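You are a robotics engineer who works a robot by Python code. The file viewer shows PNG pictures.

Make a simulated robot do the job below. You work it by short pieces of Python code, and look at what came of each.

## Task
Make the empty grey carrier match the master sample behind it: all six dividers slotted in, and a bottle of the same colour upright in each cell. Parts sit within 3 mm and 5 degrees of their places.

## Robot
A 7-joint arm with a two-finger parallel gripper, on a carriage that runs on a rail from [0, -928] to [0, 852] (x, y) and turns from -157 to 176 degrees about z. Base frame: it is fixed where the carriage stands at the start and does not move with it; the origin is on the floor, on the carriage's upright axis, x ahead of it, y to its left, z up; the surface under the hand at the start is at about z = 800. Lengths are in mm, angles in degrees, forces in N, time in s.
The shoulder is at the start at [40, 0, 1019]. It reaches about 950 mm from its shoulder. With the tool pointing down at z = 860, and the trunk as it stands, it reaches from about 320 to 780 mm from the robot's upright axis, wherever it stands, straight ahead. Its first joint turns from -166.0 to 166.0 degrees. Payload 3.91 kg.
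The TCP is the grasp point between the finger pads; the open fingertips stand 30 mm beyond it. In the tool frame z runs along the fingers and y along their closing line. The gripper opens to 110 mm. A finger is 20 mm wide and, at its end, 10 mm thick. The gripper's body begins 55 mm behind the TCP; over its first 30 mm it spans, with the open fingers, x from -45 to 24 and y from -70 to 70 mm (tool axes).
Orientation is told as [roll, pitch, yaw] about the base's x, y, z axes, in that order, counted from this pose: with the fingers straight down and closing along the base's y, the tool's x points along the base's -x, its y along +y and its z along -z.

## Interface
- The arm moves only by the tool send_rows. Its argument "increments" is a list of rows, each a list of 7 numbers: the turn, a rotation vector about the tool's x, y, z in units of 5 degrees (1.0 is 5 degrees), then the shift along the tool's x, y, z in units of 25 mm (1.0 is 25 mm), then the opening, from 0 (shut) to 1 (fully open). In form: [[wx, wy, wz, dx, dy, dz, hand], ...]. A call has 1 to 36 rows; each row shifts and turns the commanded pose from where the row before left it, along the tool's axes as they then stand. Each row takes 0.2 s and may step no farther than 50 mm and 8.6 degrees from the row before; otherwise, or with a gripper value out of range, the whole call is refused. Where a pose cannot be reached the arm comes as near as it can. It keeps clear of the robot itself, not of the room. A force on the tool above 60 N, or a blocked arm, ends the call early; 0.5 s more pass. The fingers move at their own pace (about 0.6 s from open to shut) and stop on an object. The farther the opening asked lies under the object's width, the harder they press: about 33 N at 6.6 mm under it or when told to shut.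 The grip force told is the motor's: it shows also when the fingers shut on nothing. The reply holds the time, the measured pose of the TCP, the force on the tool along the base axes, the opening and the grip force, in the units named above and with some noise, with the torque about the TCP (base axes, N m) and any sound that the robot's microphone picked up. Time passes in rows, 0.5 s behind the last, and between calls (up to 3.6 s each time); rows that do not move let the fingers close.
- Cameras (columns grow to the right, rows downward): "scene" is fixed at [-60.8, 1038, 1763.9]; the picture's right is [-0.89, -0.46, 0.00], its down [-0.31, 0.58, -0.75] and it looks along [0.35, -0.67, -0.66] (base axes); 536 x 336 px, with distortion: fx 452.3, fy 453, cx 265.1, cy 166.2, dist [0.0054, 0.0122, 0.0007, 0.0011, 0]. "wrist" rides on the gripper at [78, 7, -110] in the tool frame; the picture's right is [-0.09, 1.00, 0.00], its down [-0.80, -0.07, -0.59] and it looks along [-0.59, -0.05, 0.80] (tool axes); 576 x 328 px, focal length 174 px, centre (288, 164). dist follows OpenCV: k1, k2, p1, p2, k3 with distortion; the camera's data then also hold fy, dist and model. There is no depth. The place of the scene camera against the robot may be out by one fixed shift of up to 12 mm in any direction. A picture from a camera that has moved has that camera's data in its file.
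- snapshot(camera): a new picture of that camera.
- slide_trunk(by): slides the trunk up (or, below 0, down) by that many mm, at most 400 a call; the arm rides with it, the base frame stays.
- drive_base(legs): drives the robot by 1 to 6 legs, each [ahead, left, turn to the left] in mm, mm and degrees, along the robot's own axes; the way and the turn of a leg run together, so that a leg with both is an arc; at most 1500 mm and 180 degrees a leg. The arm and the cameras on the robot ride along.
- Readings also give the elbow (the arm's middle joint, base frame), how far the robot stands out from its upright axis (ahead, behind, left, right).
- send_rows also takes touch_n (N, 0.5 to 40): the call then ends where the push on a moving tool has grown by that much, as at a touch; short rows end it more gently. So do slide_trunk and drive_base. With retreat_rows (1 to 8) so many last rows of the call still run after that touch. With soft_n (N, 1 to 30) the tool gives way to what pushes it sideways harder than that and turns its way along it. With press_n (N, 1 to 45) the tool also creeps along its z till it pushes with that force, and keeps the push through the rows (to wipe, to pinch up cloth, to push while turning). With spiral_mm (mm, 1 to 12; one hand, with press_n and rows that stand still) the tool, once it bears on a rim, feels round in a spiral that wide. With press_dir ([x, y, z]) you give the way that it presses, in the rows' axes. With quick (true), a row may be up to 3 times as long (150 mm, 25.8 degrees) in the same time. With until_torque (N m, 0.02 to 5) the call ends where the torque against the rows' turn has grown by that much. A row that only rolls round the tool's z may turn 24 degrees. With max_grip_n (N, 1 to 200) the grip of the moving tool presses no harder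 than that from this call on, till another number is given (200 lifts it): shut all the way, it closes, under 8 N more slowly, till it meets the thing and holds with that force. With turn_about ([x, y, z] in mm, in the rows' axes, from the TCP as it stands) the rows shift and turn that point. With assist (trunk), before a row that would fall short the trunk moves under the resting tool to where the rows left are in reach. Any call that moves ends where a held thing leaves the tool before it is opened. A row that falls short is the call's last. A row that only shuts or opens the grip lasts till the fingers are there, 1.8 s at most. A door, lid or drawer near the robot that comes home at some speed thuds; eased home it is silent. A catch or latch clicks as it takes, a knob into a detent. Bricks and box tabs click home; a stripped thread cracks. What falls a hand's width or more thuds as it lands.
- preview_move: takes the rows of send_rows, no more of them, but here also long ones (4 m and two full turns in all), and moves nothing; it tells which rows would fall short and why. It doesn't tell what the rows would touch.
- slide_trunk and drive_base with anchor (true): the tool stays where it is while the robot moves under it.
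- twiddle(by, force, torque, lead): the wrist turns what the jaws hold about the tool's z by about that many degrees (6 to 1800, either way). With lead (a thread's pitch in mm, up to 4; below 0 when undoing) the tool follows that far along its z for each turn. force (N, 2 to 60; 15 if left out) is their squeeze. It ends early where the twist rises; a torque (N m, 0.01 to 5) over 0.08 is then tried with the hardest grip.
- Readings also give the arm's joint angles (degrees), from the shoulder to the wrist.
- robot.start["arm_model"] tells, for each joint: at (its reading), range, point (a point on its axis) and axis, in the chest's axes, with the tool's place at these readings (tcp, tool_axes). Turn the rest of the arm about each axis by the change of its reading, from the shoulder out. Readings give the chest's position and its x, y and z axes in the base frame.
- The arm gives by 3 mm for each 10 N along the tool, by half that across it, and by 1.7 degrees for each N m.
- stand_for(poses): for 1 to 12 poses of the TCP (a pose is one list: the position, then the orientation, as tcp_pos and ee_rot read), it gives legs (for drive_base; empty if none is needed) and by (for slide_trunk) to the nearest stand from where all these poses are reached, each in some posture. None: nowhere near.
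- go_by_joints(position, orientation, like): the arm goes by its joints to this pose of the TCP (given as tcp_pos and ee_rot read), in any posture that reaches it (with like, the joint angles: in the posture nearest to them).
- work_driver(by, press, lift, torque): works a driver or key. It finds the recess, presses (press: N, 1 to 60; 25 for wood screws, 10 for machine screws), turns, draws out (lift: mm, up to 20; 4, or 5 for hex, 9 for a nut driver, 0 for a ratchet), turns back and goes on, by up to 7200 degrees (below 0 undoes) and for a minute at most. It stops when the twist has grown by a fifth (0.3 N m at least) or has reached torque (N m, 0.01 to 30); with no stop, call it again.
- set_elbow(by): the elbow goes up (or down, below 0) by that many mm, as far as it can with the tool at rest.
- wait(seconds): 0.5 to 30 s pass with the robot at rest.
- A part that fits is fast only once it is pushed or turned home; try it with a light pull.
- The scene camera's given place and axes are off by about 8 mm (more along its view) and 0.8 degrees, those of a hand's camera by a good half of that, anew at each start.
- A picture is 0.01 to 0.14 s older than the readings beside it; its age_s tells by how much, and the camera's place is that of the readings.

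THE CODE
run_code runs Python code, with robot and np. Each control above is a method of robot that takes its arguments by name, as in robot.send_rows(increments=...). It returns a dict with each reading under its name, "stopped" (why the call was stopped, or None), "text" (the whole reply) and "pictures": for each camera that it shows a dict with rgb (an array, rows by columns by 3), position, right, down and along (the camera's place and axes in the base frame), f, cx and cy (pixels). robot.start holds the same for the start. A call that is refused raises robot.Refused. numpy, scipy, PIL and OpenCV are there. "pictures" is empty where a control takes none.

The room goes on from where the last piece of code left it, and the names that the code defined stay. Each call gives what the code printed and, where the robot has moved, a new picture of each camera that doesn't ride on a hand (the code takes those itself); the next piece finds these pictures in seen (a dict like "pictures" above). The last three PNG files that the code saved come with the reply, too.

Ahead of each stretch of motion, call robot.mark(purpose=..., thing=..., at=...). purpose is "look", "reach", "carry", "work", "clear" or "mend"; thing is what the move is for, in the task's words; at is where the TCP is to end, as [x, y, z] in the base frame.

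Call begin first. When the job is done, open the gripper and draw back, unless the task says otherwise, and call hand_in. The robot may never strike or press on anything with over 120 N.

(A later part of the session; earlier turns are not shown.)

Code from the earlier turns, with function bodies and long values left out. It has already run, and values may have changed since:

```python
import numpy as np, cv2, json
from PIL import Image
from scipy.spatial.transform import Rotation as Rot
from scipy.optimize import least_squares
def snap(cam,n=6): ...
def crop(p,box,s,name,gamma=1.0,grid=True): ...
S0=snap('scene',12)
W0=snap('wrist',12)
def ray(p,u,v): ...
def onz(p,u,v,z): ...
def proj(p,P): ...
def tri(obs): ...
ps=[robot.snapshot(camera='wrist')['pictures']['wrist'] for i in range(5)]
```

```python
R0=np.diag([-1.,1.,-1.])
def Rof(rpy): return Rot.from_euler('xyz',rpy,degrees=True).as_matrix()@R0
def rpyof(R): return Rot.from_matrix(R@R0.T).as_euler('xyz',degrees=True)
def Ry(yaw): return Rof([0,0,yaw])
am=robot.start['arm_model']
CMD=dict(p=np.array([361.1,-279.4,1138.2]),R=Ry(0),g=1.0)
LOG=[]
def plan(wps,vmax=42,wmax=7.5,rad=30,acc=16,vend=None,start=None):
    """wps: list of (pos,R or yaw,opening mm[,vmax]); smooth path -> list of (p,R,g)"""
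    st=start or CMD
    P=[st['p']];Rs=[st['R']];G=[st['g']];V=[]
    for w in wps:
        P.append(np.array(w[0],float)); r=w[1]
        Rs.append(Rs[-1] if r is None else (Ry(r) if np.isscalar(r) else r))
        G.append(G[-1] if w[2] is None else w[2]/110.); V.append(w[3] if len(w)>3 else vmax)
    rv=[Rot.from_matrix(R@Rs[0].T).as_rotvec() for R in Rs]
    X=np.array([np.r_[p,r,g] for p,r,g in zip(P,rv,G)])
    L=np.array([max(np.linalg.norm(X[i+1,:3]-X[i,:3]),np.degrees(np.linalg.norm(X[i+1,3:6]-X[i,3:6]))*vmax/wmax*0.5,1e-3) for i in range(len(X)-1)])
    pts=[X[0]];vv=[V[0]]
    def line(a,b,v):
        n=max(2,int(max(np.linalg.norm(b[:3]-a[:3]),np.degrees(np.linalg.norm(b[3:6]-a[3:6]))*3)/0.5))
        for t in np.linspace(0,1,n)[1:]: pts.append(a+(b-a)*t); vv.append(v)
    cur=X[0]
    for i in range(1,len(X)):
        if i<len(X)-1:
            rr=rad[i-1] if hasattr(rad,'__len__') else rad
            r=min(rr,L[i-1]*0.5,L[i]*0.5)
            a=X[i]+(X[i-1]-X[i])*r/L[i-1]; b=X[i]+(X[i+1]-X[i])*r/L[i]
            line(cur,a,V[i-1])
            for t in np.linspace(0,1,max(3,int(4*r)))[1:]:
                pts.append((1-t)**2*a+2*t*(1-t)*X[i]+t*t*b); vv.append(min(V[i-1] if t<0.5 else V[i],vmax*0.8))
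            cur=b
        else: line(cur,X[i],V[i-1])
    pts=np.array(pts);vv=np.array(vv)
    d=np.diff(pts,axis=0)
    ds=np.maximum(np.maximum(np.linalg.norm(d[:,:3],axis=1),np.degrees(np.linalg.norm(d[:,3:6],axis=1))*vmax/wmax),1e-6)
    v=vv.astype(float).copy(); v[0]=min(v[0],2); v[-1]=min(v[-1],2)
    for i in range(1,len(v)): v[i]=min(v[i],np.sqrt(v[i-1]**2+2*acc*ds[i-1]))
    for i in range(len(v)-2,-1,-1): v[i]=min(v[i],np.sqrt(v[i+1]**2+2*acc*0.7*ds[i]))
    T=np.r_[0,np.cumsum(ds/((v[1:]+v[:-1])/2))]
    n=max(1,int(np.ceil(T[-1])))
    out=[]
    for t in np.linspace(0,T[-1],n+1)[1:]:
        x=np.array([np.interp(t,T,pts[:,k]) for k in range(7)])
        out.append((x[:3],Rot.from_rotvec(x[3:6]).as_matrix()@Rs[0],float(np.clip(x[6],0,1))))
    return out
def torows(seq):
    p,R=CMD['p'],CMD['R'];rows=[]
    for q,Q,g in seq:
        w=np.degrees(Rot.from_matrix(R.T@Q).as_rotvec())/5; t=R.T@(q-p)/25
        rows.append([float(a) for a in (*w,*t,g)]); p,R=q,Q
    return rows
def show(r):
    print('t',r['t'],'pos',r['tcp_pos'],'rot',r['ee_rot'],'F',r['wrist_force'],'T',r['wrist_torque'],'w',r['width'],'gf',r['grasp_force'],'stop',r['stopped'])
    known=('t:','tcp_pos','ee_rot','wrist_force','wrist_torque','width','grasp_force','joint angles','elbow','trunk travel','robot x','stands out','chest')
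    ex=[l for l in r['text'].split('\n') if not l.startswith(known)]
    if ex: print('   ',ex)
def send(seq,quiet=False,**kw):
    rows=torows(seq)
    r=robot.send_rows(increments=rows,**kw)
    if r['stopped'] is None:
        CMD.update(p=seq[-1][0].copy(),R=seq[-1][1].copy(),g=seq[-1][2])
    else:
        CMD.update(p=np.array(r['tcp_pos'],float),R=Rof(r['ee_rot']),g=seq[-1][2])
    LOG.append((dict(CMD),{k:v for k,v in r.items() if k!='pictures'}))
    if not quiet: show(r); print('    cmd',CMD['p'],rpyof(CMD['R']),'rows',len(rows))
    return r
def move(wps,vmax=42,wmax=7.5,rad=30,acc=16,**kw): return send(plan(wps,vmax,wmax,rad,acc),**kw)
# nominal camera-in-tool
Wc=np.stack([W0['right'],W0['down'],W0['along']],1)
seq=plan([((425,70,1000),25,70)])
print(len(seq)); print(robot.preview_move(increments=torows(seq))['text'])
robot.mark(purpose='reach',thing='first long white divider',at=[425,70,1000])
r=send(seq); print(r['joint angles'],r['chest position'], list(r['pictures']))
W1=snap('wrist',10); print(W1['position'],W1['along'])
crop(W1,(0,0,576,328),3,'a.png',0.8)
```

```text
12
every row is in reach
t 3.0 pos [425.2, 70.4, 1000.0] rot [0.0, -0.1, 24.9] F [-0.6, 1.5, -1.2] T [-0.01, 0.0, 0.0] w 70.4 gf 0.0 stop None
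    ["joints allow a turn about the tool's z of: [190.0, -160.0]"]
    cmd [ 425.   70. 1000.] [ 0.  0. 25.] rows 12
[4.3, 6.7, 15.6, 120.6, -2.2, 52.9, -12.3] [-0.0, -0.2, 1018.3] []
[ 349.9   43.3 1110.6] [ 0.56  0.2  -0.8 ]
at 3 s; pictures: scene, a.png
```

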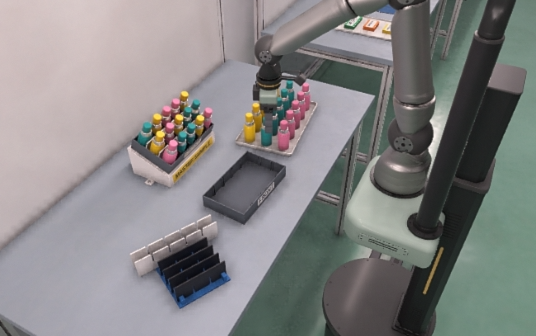

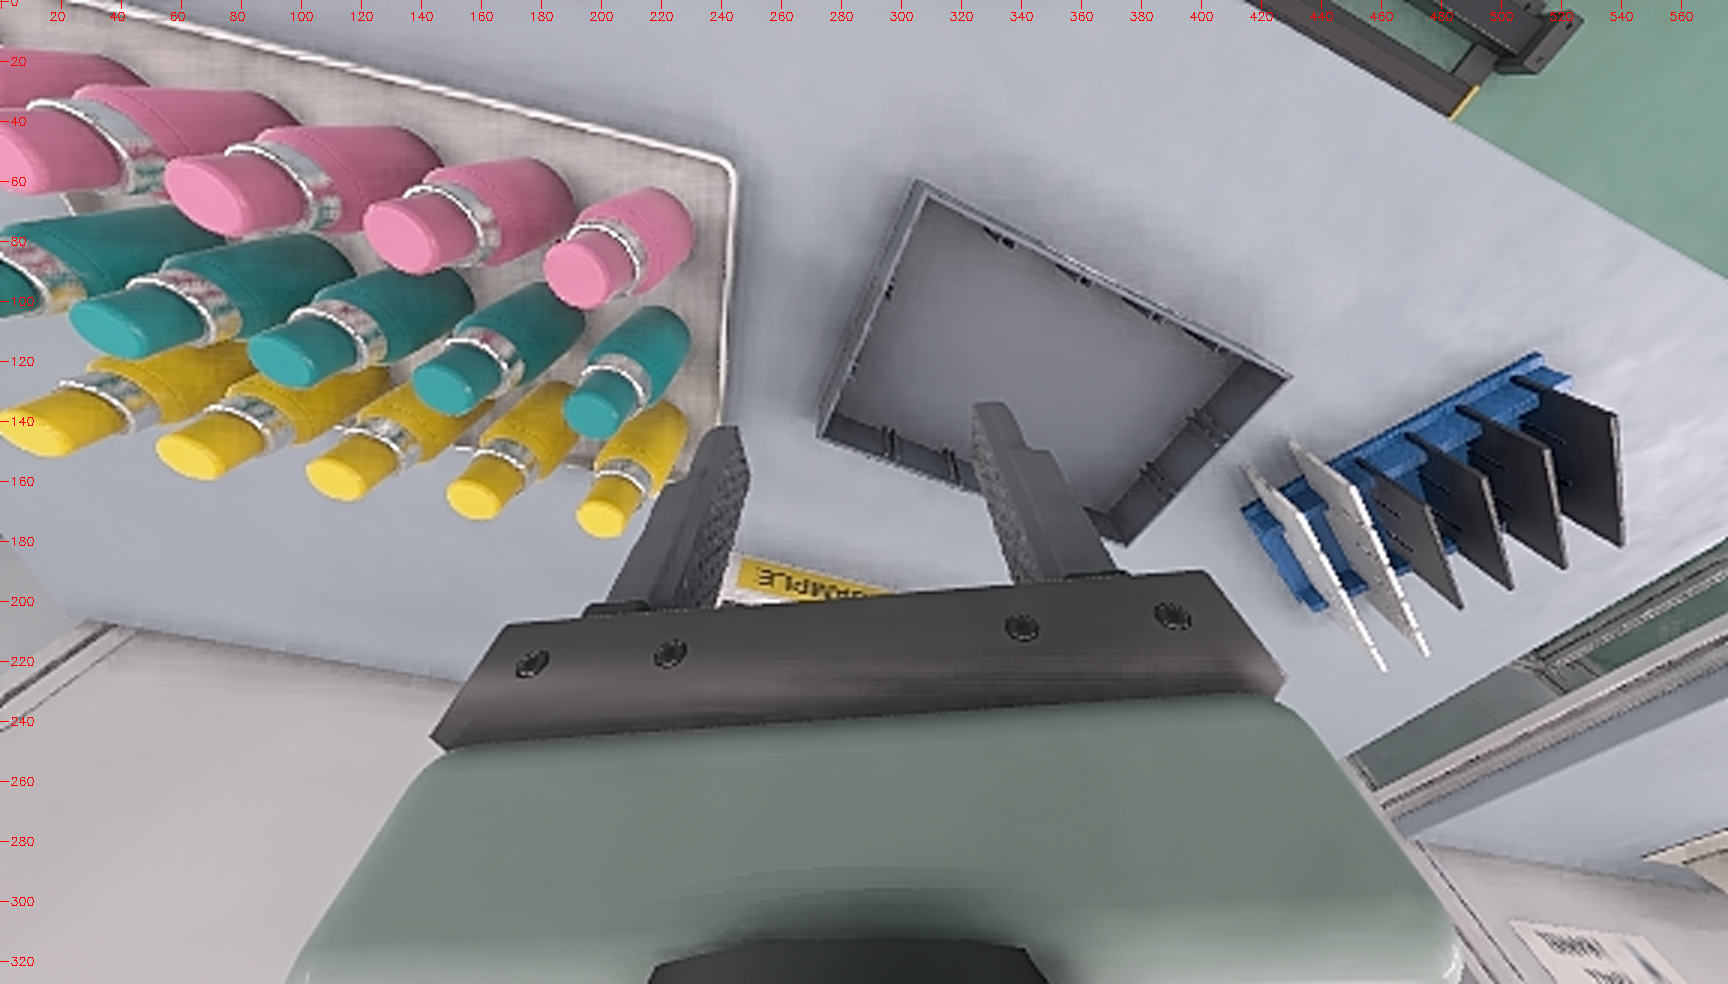

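```python
S1=snap('scene',6)
robot.mark(purpose='reach',thing='first long white divider',at=[455,215,935])
r=move([((455,215,935),45,40)])
W2=snap('wrist',12); S2=snap('scene',6); print(W2['position'],W2['along'])
crop(W2,(0,0,576,328),3,'a.png',0.7)
crop(W1,(265,50,440,190),8,'b.png',0.6)
crop(W1,(405,110,550,230),10,'c.png',0.7)
```

```text
t 5.2 pos [455.2, 215.9, 935.1] rot [0.2, 0.1, 45.1] F [0.6, 0.3, -0.2] T [0.01, 0.0, 0.0] w 40.5 gf 0.0 stop None
    ["joints allow a turn about the tool's z of: [240.0, -210.0]"]
    cmd [455. 215. 935.] [ 0.  0. 45.] rows 7
[ 395.2  165.1 1046.2] [ 0.45  0.38 -0.81]
at 5 s; pictures: scene, a.png, b.png, c.png
```

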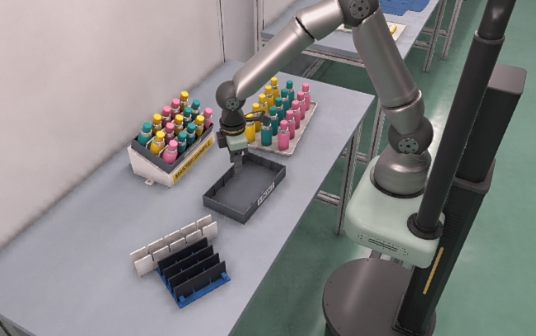

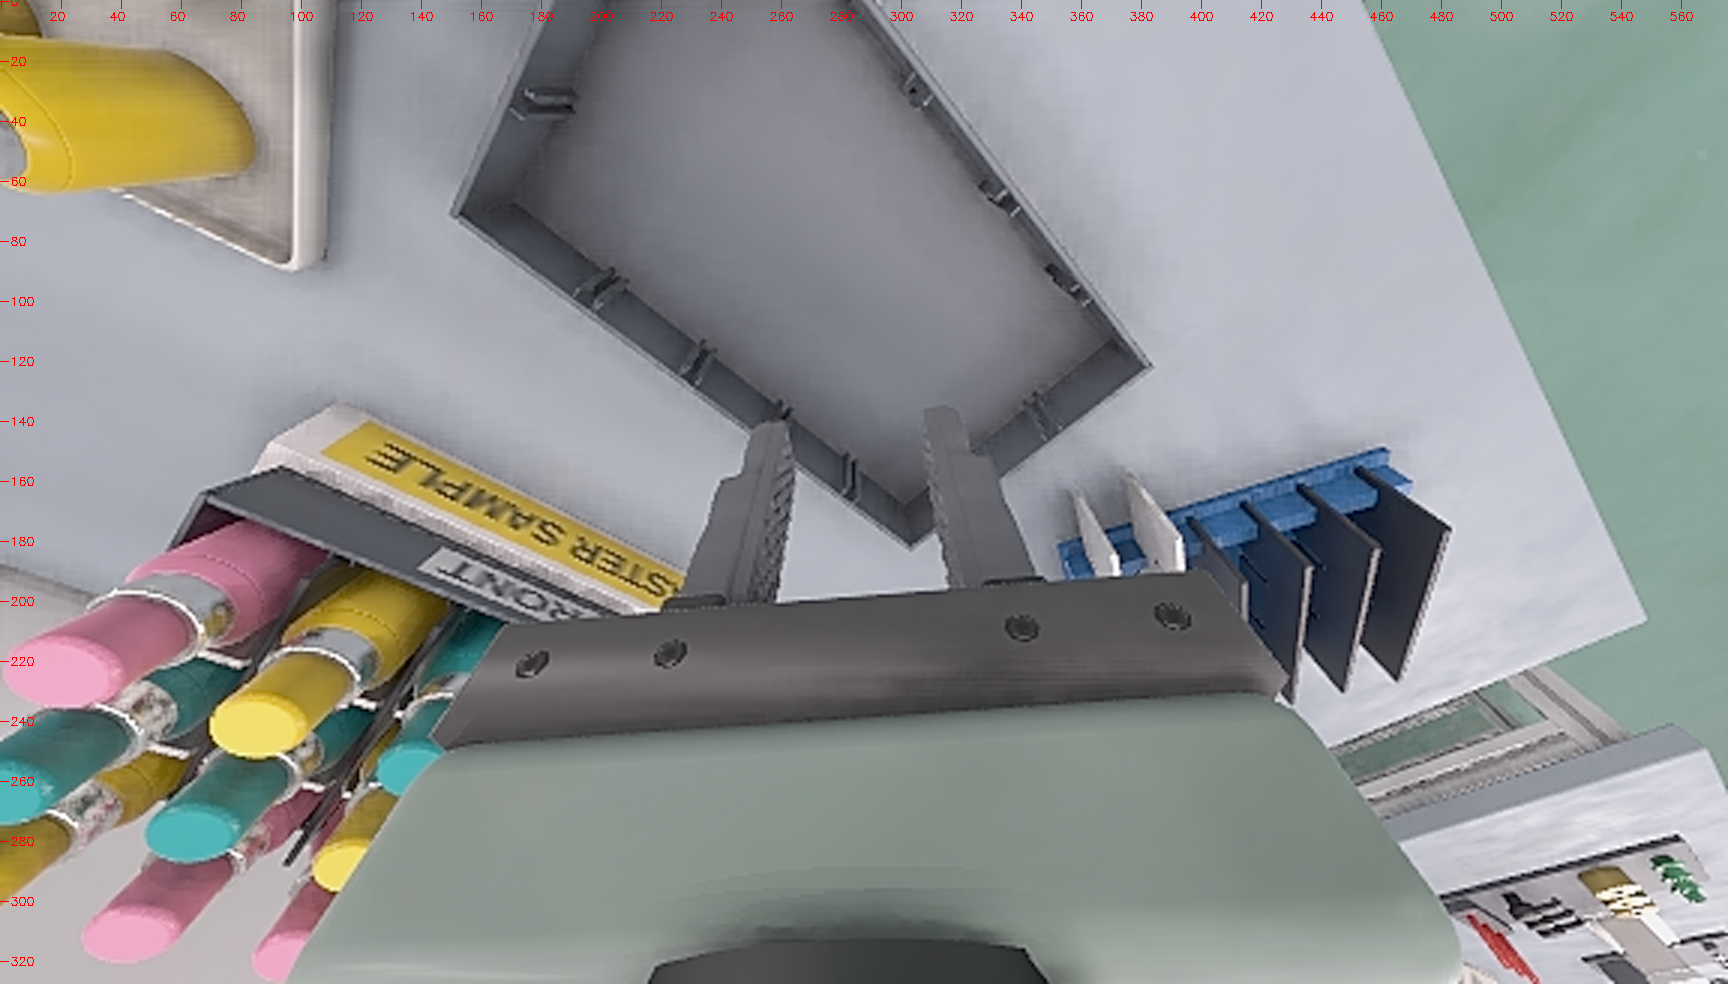

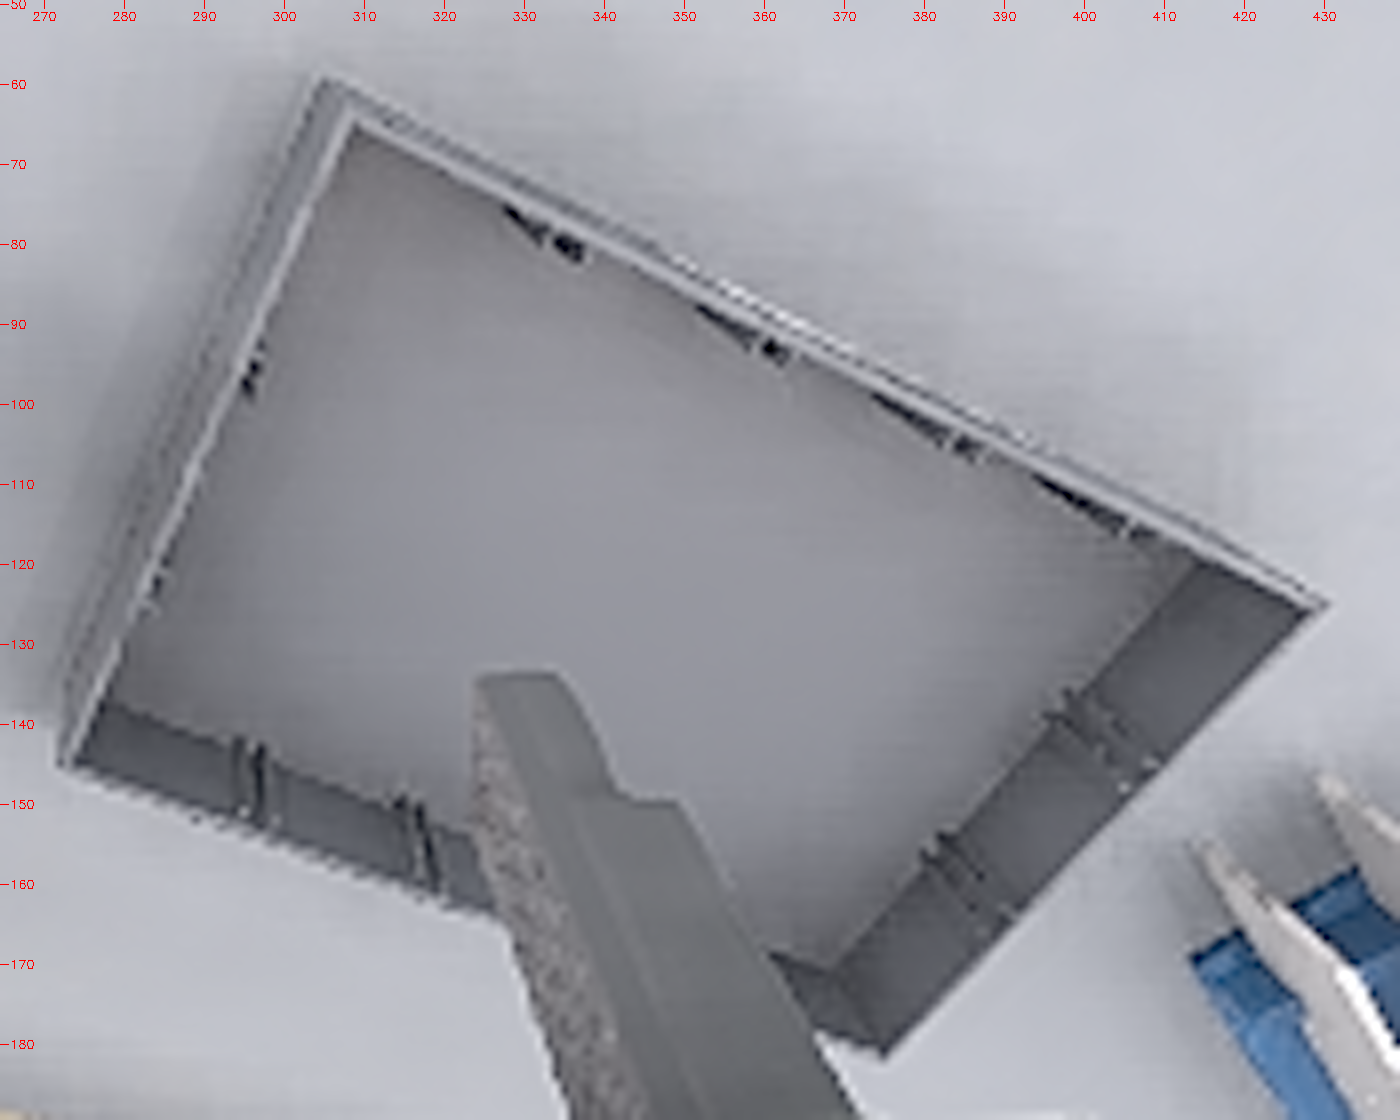

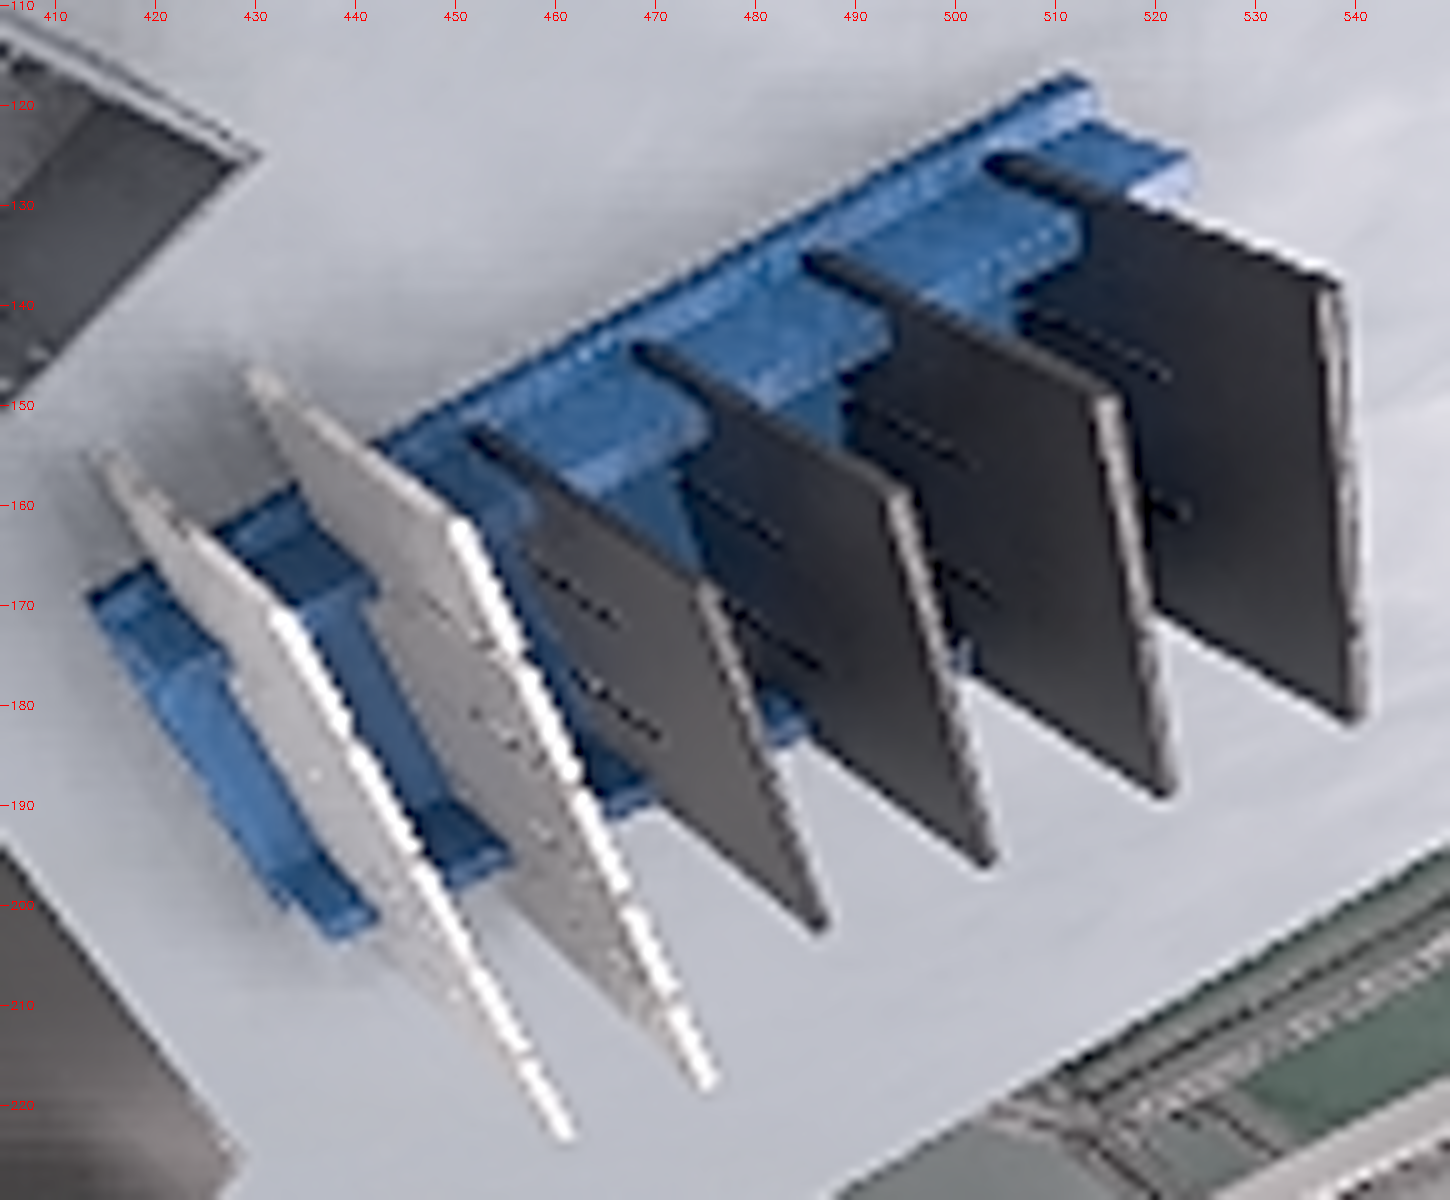

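```python
crop(W2,(145,15,255,135),12,'a.png',0.55)
crop(W2,(265,15,390,190),8,'b.png',0.55)
crop(W2,(345,140,490,240),10,'c.png',0.6)
```

```text
at 5 s; pictures: a.png, b.png, c.png
```

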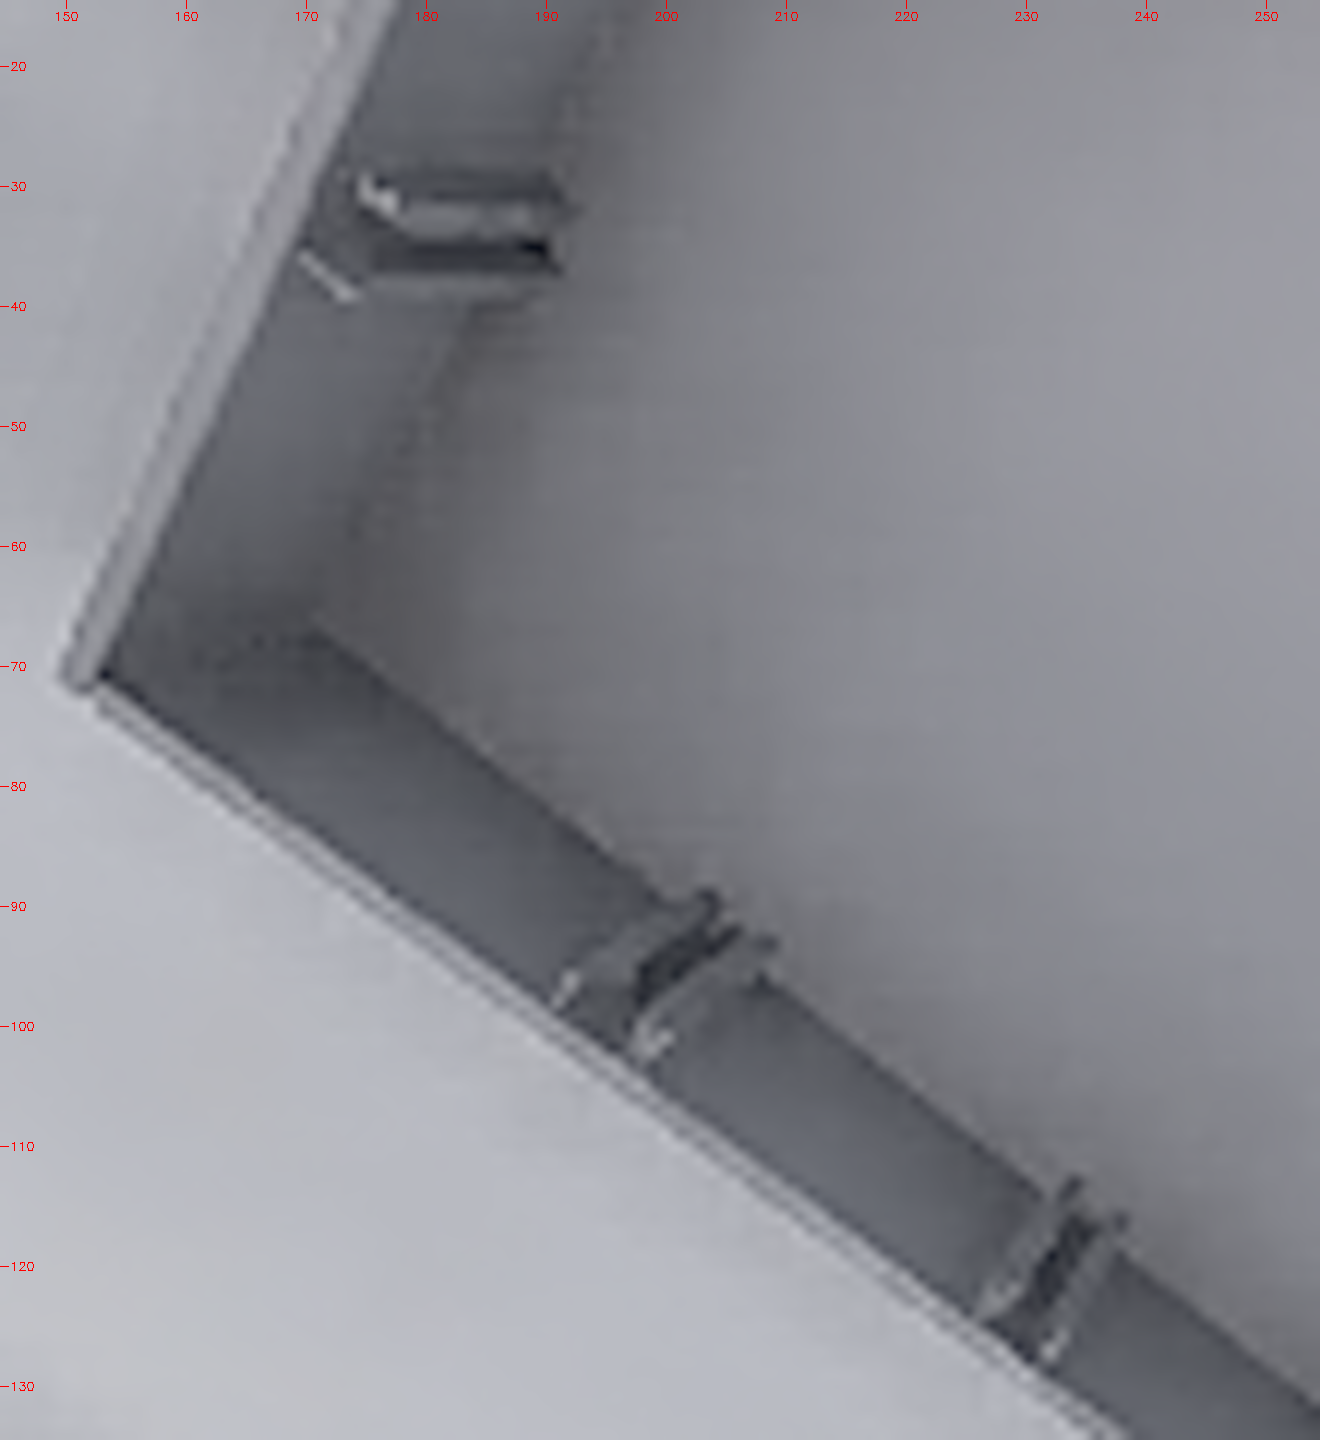

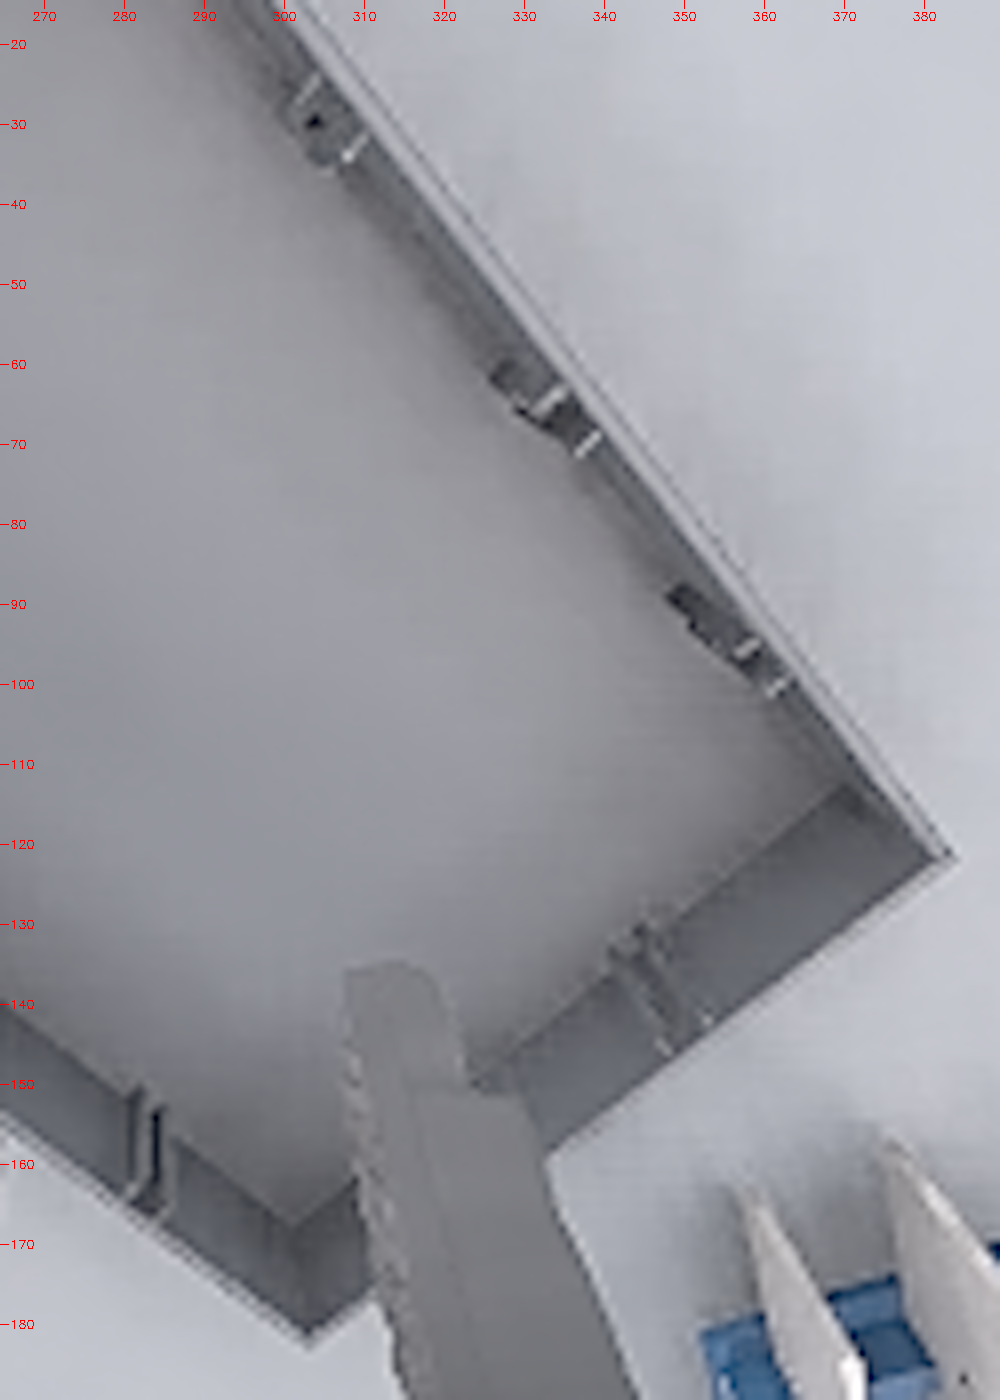

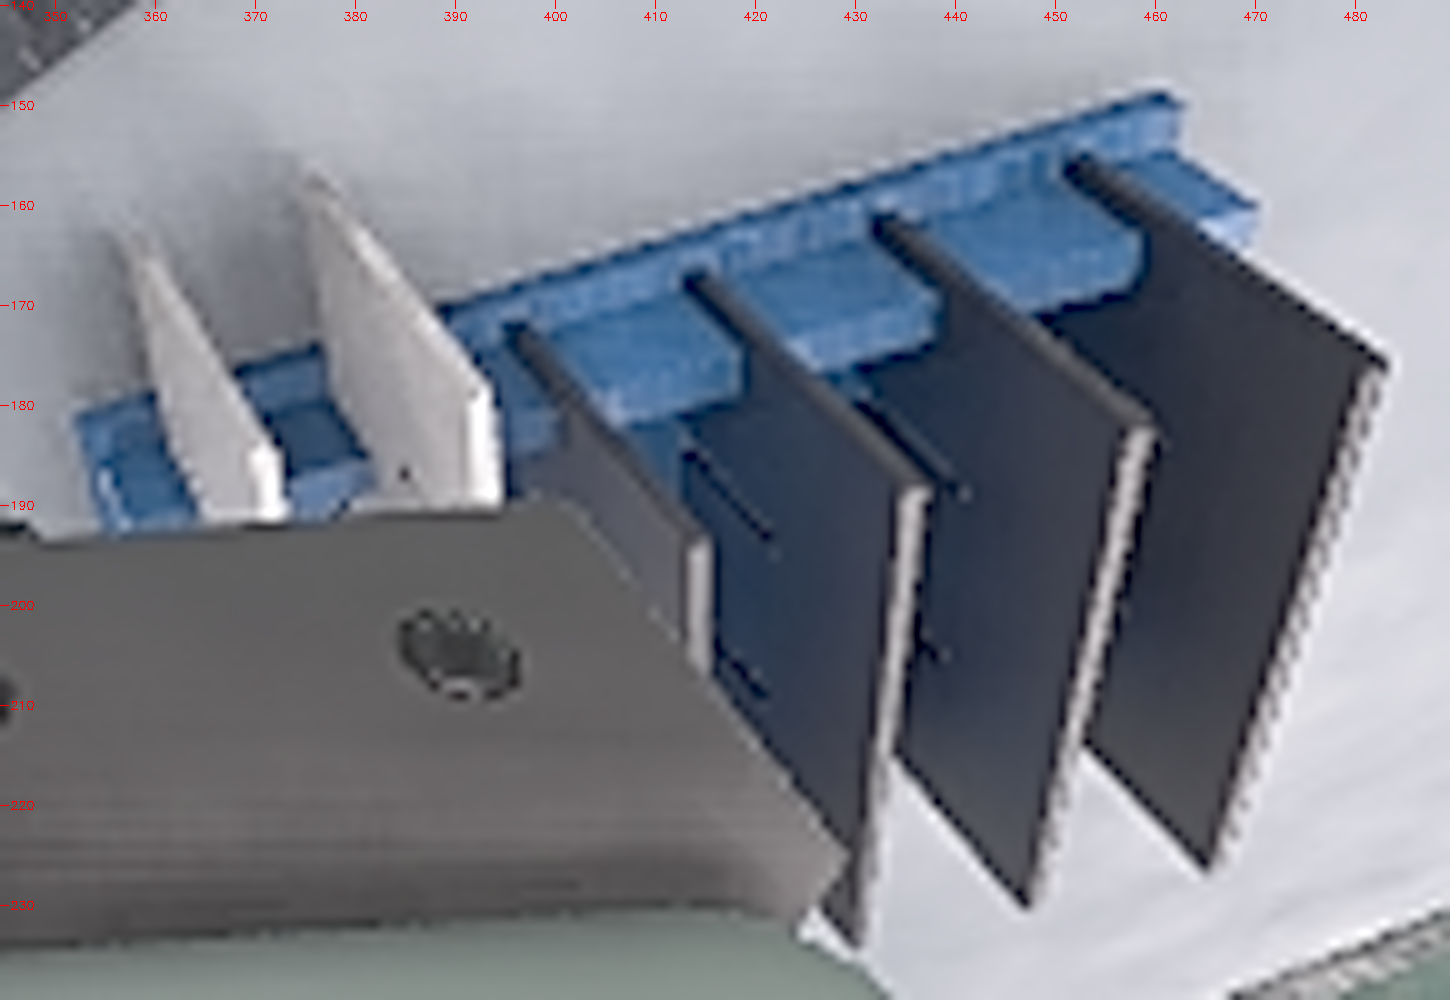

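```python
np.set_printoptions(precision=3,suppress=True,linewidth=160)
def camR(p): return np.stack([p['right'],p['down'],p['along']],1)
for W,(p,y) in zip([W0,W1,W2],[((361.1,-279.4,1138.2),0),((425,70,1000),25),((455,215,935),45)]):
    R=Ry(y); print(R.T@(W['position']-np.array(p)), np.degrees(Rot.from_matrix((R.T@camR(W))@(Ry(0).T@camR(W0)).T).as_rotvec()))
print(Ry(0).T@camR(W0))
for i in range(3):
    p=robot.snapshot(camera='wrist')['pictures']['wrist']; print(p['position'],p['along'],p['age_s'])
print(robot.preview_move(increments=[[0,0,0,0,0,0,0.36]]))
```

```text
[  77.7    6.9 -110.3] [ 0.  0. -0.]
[  79.348    7.54  -110.6  ] [-0.13  -0.161 -0.043]
[  77.57    7.   -111.2 ] [-0.142  0.127 -0.137]
[[-0.089 -0.801 -0.591]
 [ 0.996 -0.071 -0.053]
 [ 0.001 -0.594  0.805]]
[ 395.2  165.1 1046.2] [ 0.452  0.382 -0.806] 0.052
[ 395.2  165.1 1046.2] [ 0.452  0.382 -0.806] 0.052
[ 395.2  165.1 1046.2] [ 0.452  0.382 -0.806] 0.052
{'stopped': None, 'text': 'every row is in reach', 'every row is in reach': '', 'pictures': {}}
at 5 s; pictures: scene
```

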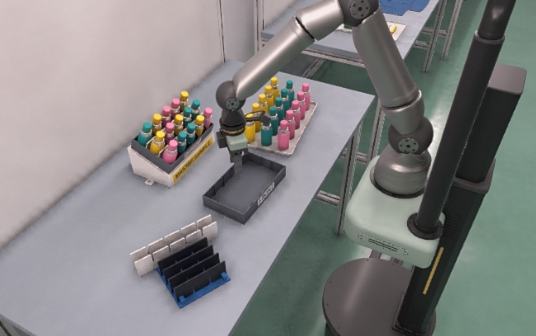

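```python
for i in range(4):
    r=robot.wait(seconds=0.5)
    p=robot.snapshot(camera='wrist')['pictures']['wrist']; R=Ry(45)
    print(r['t'],r['tcp_pos'],r['ee_rot'],r['joint angles'],r['wrist_force'],'|',p['position'],np.degrees(Rot.from_matrix((R.T@camR(p))@(Ry(0).T@camR(W0)).T).as_rotvec()))
W2b=snap('wrist',12)
print(cv2.phaseCorrelate(W2['f32'][0:130,140:400].mean(2).astype(np.float64),W2b['f32'][0:130,140:400].mean(2).astype(np.float64)))
```

```text
5.7 [455.2, 215.8, 935.2] [0.2, 0.1, 45.1] [-9.6, 23.5, 21.7, 110.5, -11.3, 48.3, -7.9] [-0.2, -0.2, -0.3] | [ 395.2  165.  1046.2] [-0.134  0.123 -0.123]
6.2 [455.2, 215.8, 935.2] [0.2, 0.1, 45.1] [-9.6, 23.5, 21.7, 110.5, -11.3, 48.3, -7.9] [-0.2, 0.1, 0.6] | [ 395.2  165.  1046.2] [-0.136  0.125 -0.126]
6.7 [455.2, 215.8, 935.2] [0.2, 0.1, 45.1] [-9.6, 23.5, 21.7, 110.5, -11.3, 48.3, -7.9] [0.2, 0.2, -0.4] | [ 395.2  165.  1046.2] [-0.136  0.125 -0.124]
7.2 [455.2, 215.8, 935.2] [0.2, 0.1, 45.1] [-9.6, 23.5, 21.7, 110.5, -11.3, 48.3, -7.9] [-0.8, 0.5, -0.2] | [ 395.2  165.  1046.2] [-0.136  0.125 -0.124]
((0.050474510764161096, 0.524818938427444), 0.9975959884485008)
at 7 s; pictures: scene
```

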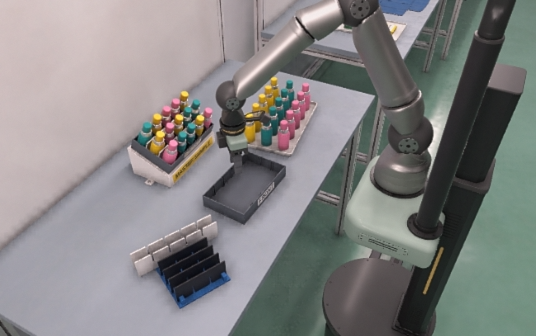

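```python
from scipy.ndimage import map_coordinates
W2=W2b
Rt=Rof([0.2,0.1,45.1]); 
print(Rt.T@(W2['position']-np.array([455.2,215.8,935.2])), Rof([0,0.1,0]).T@(W0['position']-np.array([360.5,-280,1137.6])))
VIEWS={'W0':W0,'W1':W1,'W2':W2,'S0':S0}
# manual picks
PTS={
 'cA':{'S0':(202.7,195),'W0':(517.5,126),'W1':(375,182.5),'W2':(303,183)},
 'cB':{'S0':(243,213.5),'W0':(568.3,61.8),'W1':(430.8,125),'W2':(384.3,121.8)},
 'cC':{'S0':(284.8,165.8),'W0':(455.7,66),'W1':(307.3,62.5)},
 'cD':{'S0':(246.8,150.7),'W0':(426,128.7),'W1':(271.3,145.7),'W2':(149,71.8)},
 'cCb':{'S0':(284.8,175.5),'W0':(441.5,63.5),'W1':(304.7,58.8)},
 'w1n':{'S0':(210,214),'W1':(432.8,170.5),'W2':(370.8,184.3)},
 'w2n':{'S0':(215.5,221.3),'W1':(450.3,161.3),'W2':(392.5,178.5)},
 'w1f':{'S0':(129.5,253.5),'W1':(461.3,223.5)},
 'w2f':{'S0':(134,262),'W1':(475.5,218.5)},
 'k1n':{'S0':(205.5,237),'W1':(474.8,167.5),'W2':(414.3,193.3)},
 'k2n':{'S0':(211.3,244.7),'W1':(494.2,158.3),'W2':(436,188.2)},
 'k3n':{'S0':(217.5,252.5),'W1':(515,149),'W2':(458.6,182.2)},
 'k4n':{'S0':(224,260.5),'W1':(537.3,138),'W2':(482.3,175.8)},
 'k1f':{'S0':(157.3,261.5),'W1':(486.7,203)},
 'k2f':{'S0':(162.5,270),'W1':(503.3,196.3)},
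 'k3f':{'S0':(168.3,279),'W1':(521.3,189.3),'W2':(447.5,230.3)},
 'k4f':{'S0':(174.3,288.3),'W1':(540.3,181.8),'W2':(465.7,226.8)},
 'P0':{'S0':(283.5,122),'W0':(405,112.3),'W1':(191.7,89.5)},
 'P1':{'S0':(289.3,111.5),'W0':(374.7,118.5),'W1':(134.3,79.5)},
 'P2':{'S0':(294.8,102),'W0':(345.3,125),'W1':(68,66.5)},
 'T0':{'S0':(266,118),'W0':(399.8,137.7),'W1':(197.3,137.5)},
 'T1':{'S0':(272,108),'W0':(372.3,143.3),'W1':(147.3,130)},
 'T3':{'S0':(283.7,90),'W0':(320.3,153.3),'W1':(35.5,111)},
 'Y0':{'S0':(248.5,114.5),'W0':(396,159.8),'W1':(200,173)},
 'Y2':{'S0':(261.5,95.5),'W0':(346,168),'W1':(111.3,160)},
 'Y3':{'S0':(267.5,87),'W0':(322.5,172.5),'W1':(62,153)},
 'Y4':{'S0':(273.5,78.5),'W0':(299.7,176.7),'W1':(9.5,145)},
}
def corr(p,d):
    q=dict(p); R=camR(p); q['position']=np.array(p['position'])+R@d[3:6]
    R=R@Rot.from_rotvec(np.radians(d[:3])).as_matrix()
    q['right'],q['down'],q['along']=R[:,0],R[:,1],R[:,2]; return q
names=list(PTS)
X0=np.array([tri([(VIEWS[v],*uv) for v,uv in PTS[n].items()])[0] for n in names])
def res(x):
    V={k:corr(p,x[:6] if k[0]=='W' else x[6:12]) for k,p in VIEWS.items()}
    X=x[12:].reshape(-1,3); r=[]
    for n,P in zip(names,X):
        for v,uv in PTS[n].items(): r+=list((proj(V[v],P)[0]-uv)/0.5)
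    r+=list(x[:3]/0.5)+list(x[3:6]/4)+list(x[6:9]/0.8)+list(x[9:12]/12)
    return np.array(r)
s=least_squares(res,np.r_[np.zeros(12),X0.ravel()],loss='soft_l1')
print(s.x[:12]); print(np.sqrt(np.diag(np.linalg.inv(s.jac.T@s.jac)))[:12]); print('rms',np.sqrt(np.mean(s.fun**2))*0.5)
DW,DS=s.x[:6],s.x[6:12]
V={k:corr(p,DW if k[0]=='W' else DS) for k,p in VIEWS.items()}
for n,P in zip(names,s.x[12:].reshape(-1,3)): print(n,P.round(1),{v:(proj(V[v],P)[0]-uv).round(1).tolist() for v,uv in PTS[n].items()})
```

```text
[  78.53     7.029 -110.839] [  77.293    7.5   -110.765]
[-0.208  0.903  0.919 -4.274  0.937  1.676 -0.651 -0.492  0.576 11.122 -2.601 -9.986]
[0.299 0.196 0.207 2.766 3.077 3.803 0.286 0.407 0.327 9.492 7.421 7.847]
rms 0.2520319140683747
cA [529.1 309.1 837. ] {'S0': [-0.5, -0.2], 'W0': [0.1, -0.8], 'W1': [-0.2, -0.2], 'W2': [-0.0, 0.1]}
cB [386.  318.6 836.4] {'S0': [0.4, 0.2], 'W0': [0.7, -0.2], 'W1': [-0.3, -0.0], 'W2': [-0.4, 0.1]}
cC [371.8  82.3 833.2] {'S0': [0.2, -0.2], 'W0': [-0.2, -0.2], 'W1': [0.1, 0.1]}
cD [515.1  72.9 834.4] {'S0': [-0.4, -0.4], 'W0': [-0.1, -0.3], 'W1': [0.2, 0.0], 'W2': [-0.0, -0.0]}
cCb [371.5  82.5 791.6] {'S0': [0.0, -0.1], 'W0': [-0.0, -0.4], 'W1': [-0.0, 0.2]}
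w1n [454.9 376.7 857.1] {'S0': [0.5, 0.2], 'W1': [-0.3, 0.1], 'W2': [0.2, 0.2]}
w2n [427.9 391.9 856.6] {'S0': [0.4, 0.2], 'W1': [-0.1, 0.4], 'W2': [0.1, -0.1]}
w1f [562.3 582.2 860.4] {'S0': [0.0, 0.0], 'W1': [-0.0, 0.0]}
w2f [535.6 597.3 860.4] {'S0': [-0.1, -0.1], 'W1': [0.0, -0.1]}
k1n [422.9 449.1 856.5] {'S0': [0.2, 0.1], 'W1': [-0.4, -0.0], 'W2': [0.2, 0.2]}
k2n [395.7 463.6 856.9] {'S0': [0.2, 0.1], 'W1': [-0.2, 0.2], 'W2': [0.2, -0.0]}
k3n [368.7 477.4 857.4] {'S0': [0.1, 0.0], 'W1': [-0.1, -0.1], 'W2': [0.1, 0.2]}
k4n [341.3 490.9 857.4] {'S0': [0.1, 0.0], 'W1': [0.0, 0.0], 'W2': [-0.0, 0.0]}
k1f [486.4 569.2 859.1] {'S0': [-0.2, -0.1], 'W1': [0.0, -0.2]}
k2f [459.3 583.5 859. ] {'S0': [-0.1, -0.1], 'W1': [0.0, -0.1]}
k3f [431.7 597.7 858.6] {'S0': [-0.2, -0.1], 'W1': [-0.3, -0.3], 'W2': [0.3, 0.2]}
k4f [404.5 612.1 858.8] {'S0': [-0.5, -0.2], 'W1': [-0.1, -0.2], 'W2': [0.3, -0.1]}
P0 [435.6 -40.6 899.8] {'S0': [0.5, -0.1], 'W0': [-0.1, -0.4], 'W1': [0.0, 0.3]}
P1 [445.2 -99.6 898.8] {'S0': [-0.1, 0.4], 'W0': [0.1, 0.4], 'W1': [-0.1, -0.2]}
P2 [ 453.6 -160.8  899.4] {'S0': [-0.2, -0.0], 'W0': [0.0, 0.5], 'W1': [0.0, -0.2]}
T0 [497.4 -32.5 898.5] {'S0': [0.0, 0.5], 'W0': [0.1, 0.1], 'W1': [-0.1, 0.0]}
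T1 [506.2 -93.  899. ] {'S0': [0.0, 0.2], 'W0': [0.1, 0.4], 'W1': [-0.0, -0.1]}
T3 [ 521.6 -213.3  899. ] {'S0': [-0.2, -0.1], 'W0': [0.1, 0.5], 'W1': [0.0, -0.3]}
Y0 [559.2 -25.1 899.7] {'S0': [0.0, -0.0], 'W0': [-0.0, -0.0], 'W1': [0.0, 0.0]}
Y2 [ 574.6 -146.4  898.8] {'S0': [0.1, 0.1], 'W0': [0.1, 0.6], 'W1': [0.0, -0.2]}
Y3 [ 582.2 -206.5  899.1] {'S0': [0.0, -0.3], 'W0': [0.1, 0.4], 'W1': [0.1, -0.2]}
Y4 [ 589.5 -266.4  898.8] {'S0': [-0.2, 0.0], 'W0': [0.1, 0.2], 'W1': [-0.0, -0.1]}
at 7 s; pictures: none, as the robot has not moved
```

```python
CT=np.array([77.7,6.9,-110.3]); CR=Ry(0).T@camR(W0)
def toolof(W):
    R=camR(W)@CR.T; U,_,Vt=np.linalg.svd(R); R=U@Vt
    return W['position']-R@CT,R
def fk(q,chest):
    p=np.array(am['tcp'],float);R=np.array(am['tool_axes']).T
    for i in range(6,-1,-1):
        Q=Rot.from_rotvec(np.radians(q[i]-am['at'][i])*np.array(am['axis'][i])).as_matrix();o=np.array(am['point'][i])
        p=o+Q@(p-o);R=Q@R
    return p+chest,R
for W,l in zip([W1,W2],[LOG[0][1],LOG[1][1]]):
    p,R=toolof(W); print('cam',p,rpyof(R),'read',l['tcp_pos'],l['ee_rot'],l['robot x, y, heading'],l['chest position'])
    p,R=fk(l['joint angles'],np.array(l['chest position'])); print('   fk',p,rpyof(R))
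```

```text
cam [ 423.391   70.296 1000.503] [ 0.13  -0.161 25.043] read [425.2, 70.4, 1000.0] [0.0, -0.1, 24.9] [3.8, -0.1, 0.0] [-0.0, -0.2, 1018.3]
   fk [424.202  70.137 999.776] [ 0.023 -0.07  24.831]
cam [454.559 215.207 935.716] [ 0.136  0.124 45.124] read [455.2, 215.9, 935.1] [0.2, 0.1, 45.1] [3.8, -0.1, 0.0] [-0.0, -0.2, 1018.3]
   fk [455.047 215.58  934.805] [ 0.122  0.215 45.164]
at 7 s; pictures: none, as the robot has not moved
```

```python
READ={'W0':([360.5,-280,1137.6],[0,0.1,0],[361.1,-279.4,1138.2],Ry(0)),'W1':([425.2,70.4,1000.0],[0,-0.1,24.9],[425,70,1000],Ry(25)),'W2':([455.2,215.8,935.2],[0.2,0.1,45.1],[455,215,935],Ry(45))}
def view(name,n=10):
    W=snap('wrist',n); VIEWS[name]=W; l=LOG[-1][1]
    READ[name]=(l['tcp_pos'],l['ee_rot'],CMD['p'].copy(),CMD['R'].copy()); W['width']=l['width']
    p,R=toolof(W); print(name,'cam-derived',p.round(2),rpyof(R).round(2)); return W
W0['width']=109.8;W1['width']=70.4;W2['width']=40.5
robot.mark(purpose='reach',thing='first long white divider',at=[498,459,958])
r=move([((498,459,958),62.4,34)])
W3=view('W3')
crop(W3,(0,0,576,328),3,'a.png',0.8)
crop(W3,(230,0,350,210),6,'b.png',0.9)
crop(W3,(330,0,480,200),7,'c.png',0.7)
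```

```text
t 9.6 pos [497.0, 459.6, 957.7] rot [0.4, 0.1, 62.6] F [0.0, -0.2, 0.5] T [-0.03, -0.01, 0.01] w 33.9 gf 0.0 stop None
    ["joints allow a turn about the tool's z of: [200.0, -180.0]"]
    cmd [498. 459. 958.] [ 0.   0.  62.4] rows 9
W3 cam-derived [496.71 458.85 959.39] [ 0.29 -0.02 62.68]
at 10 s; pictures: scene, a.png, b.png, c.png
```

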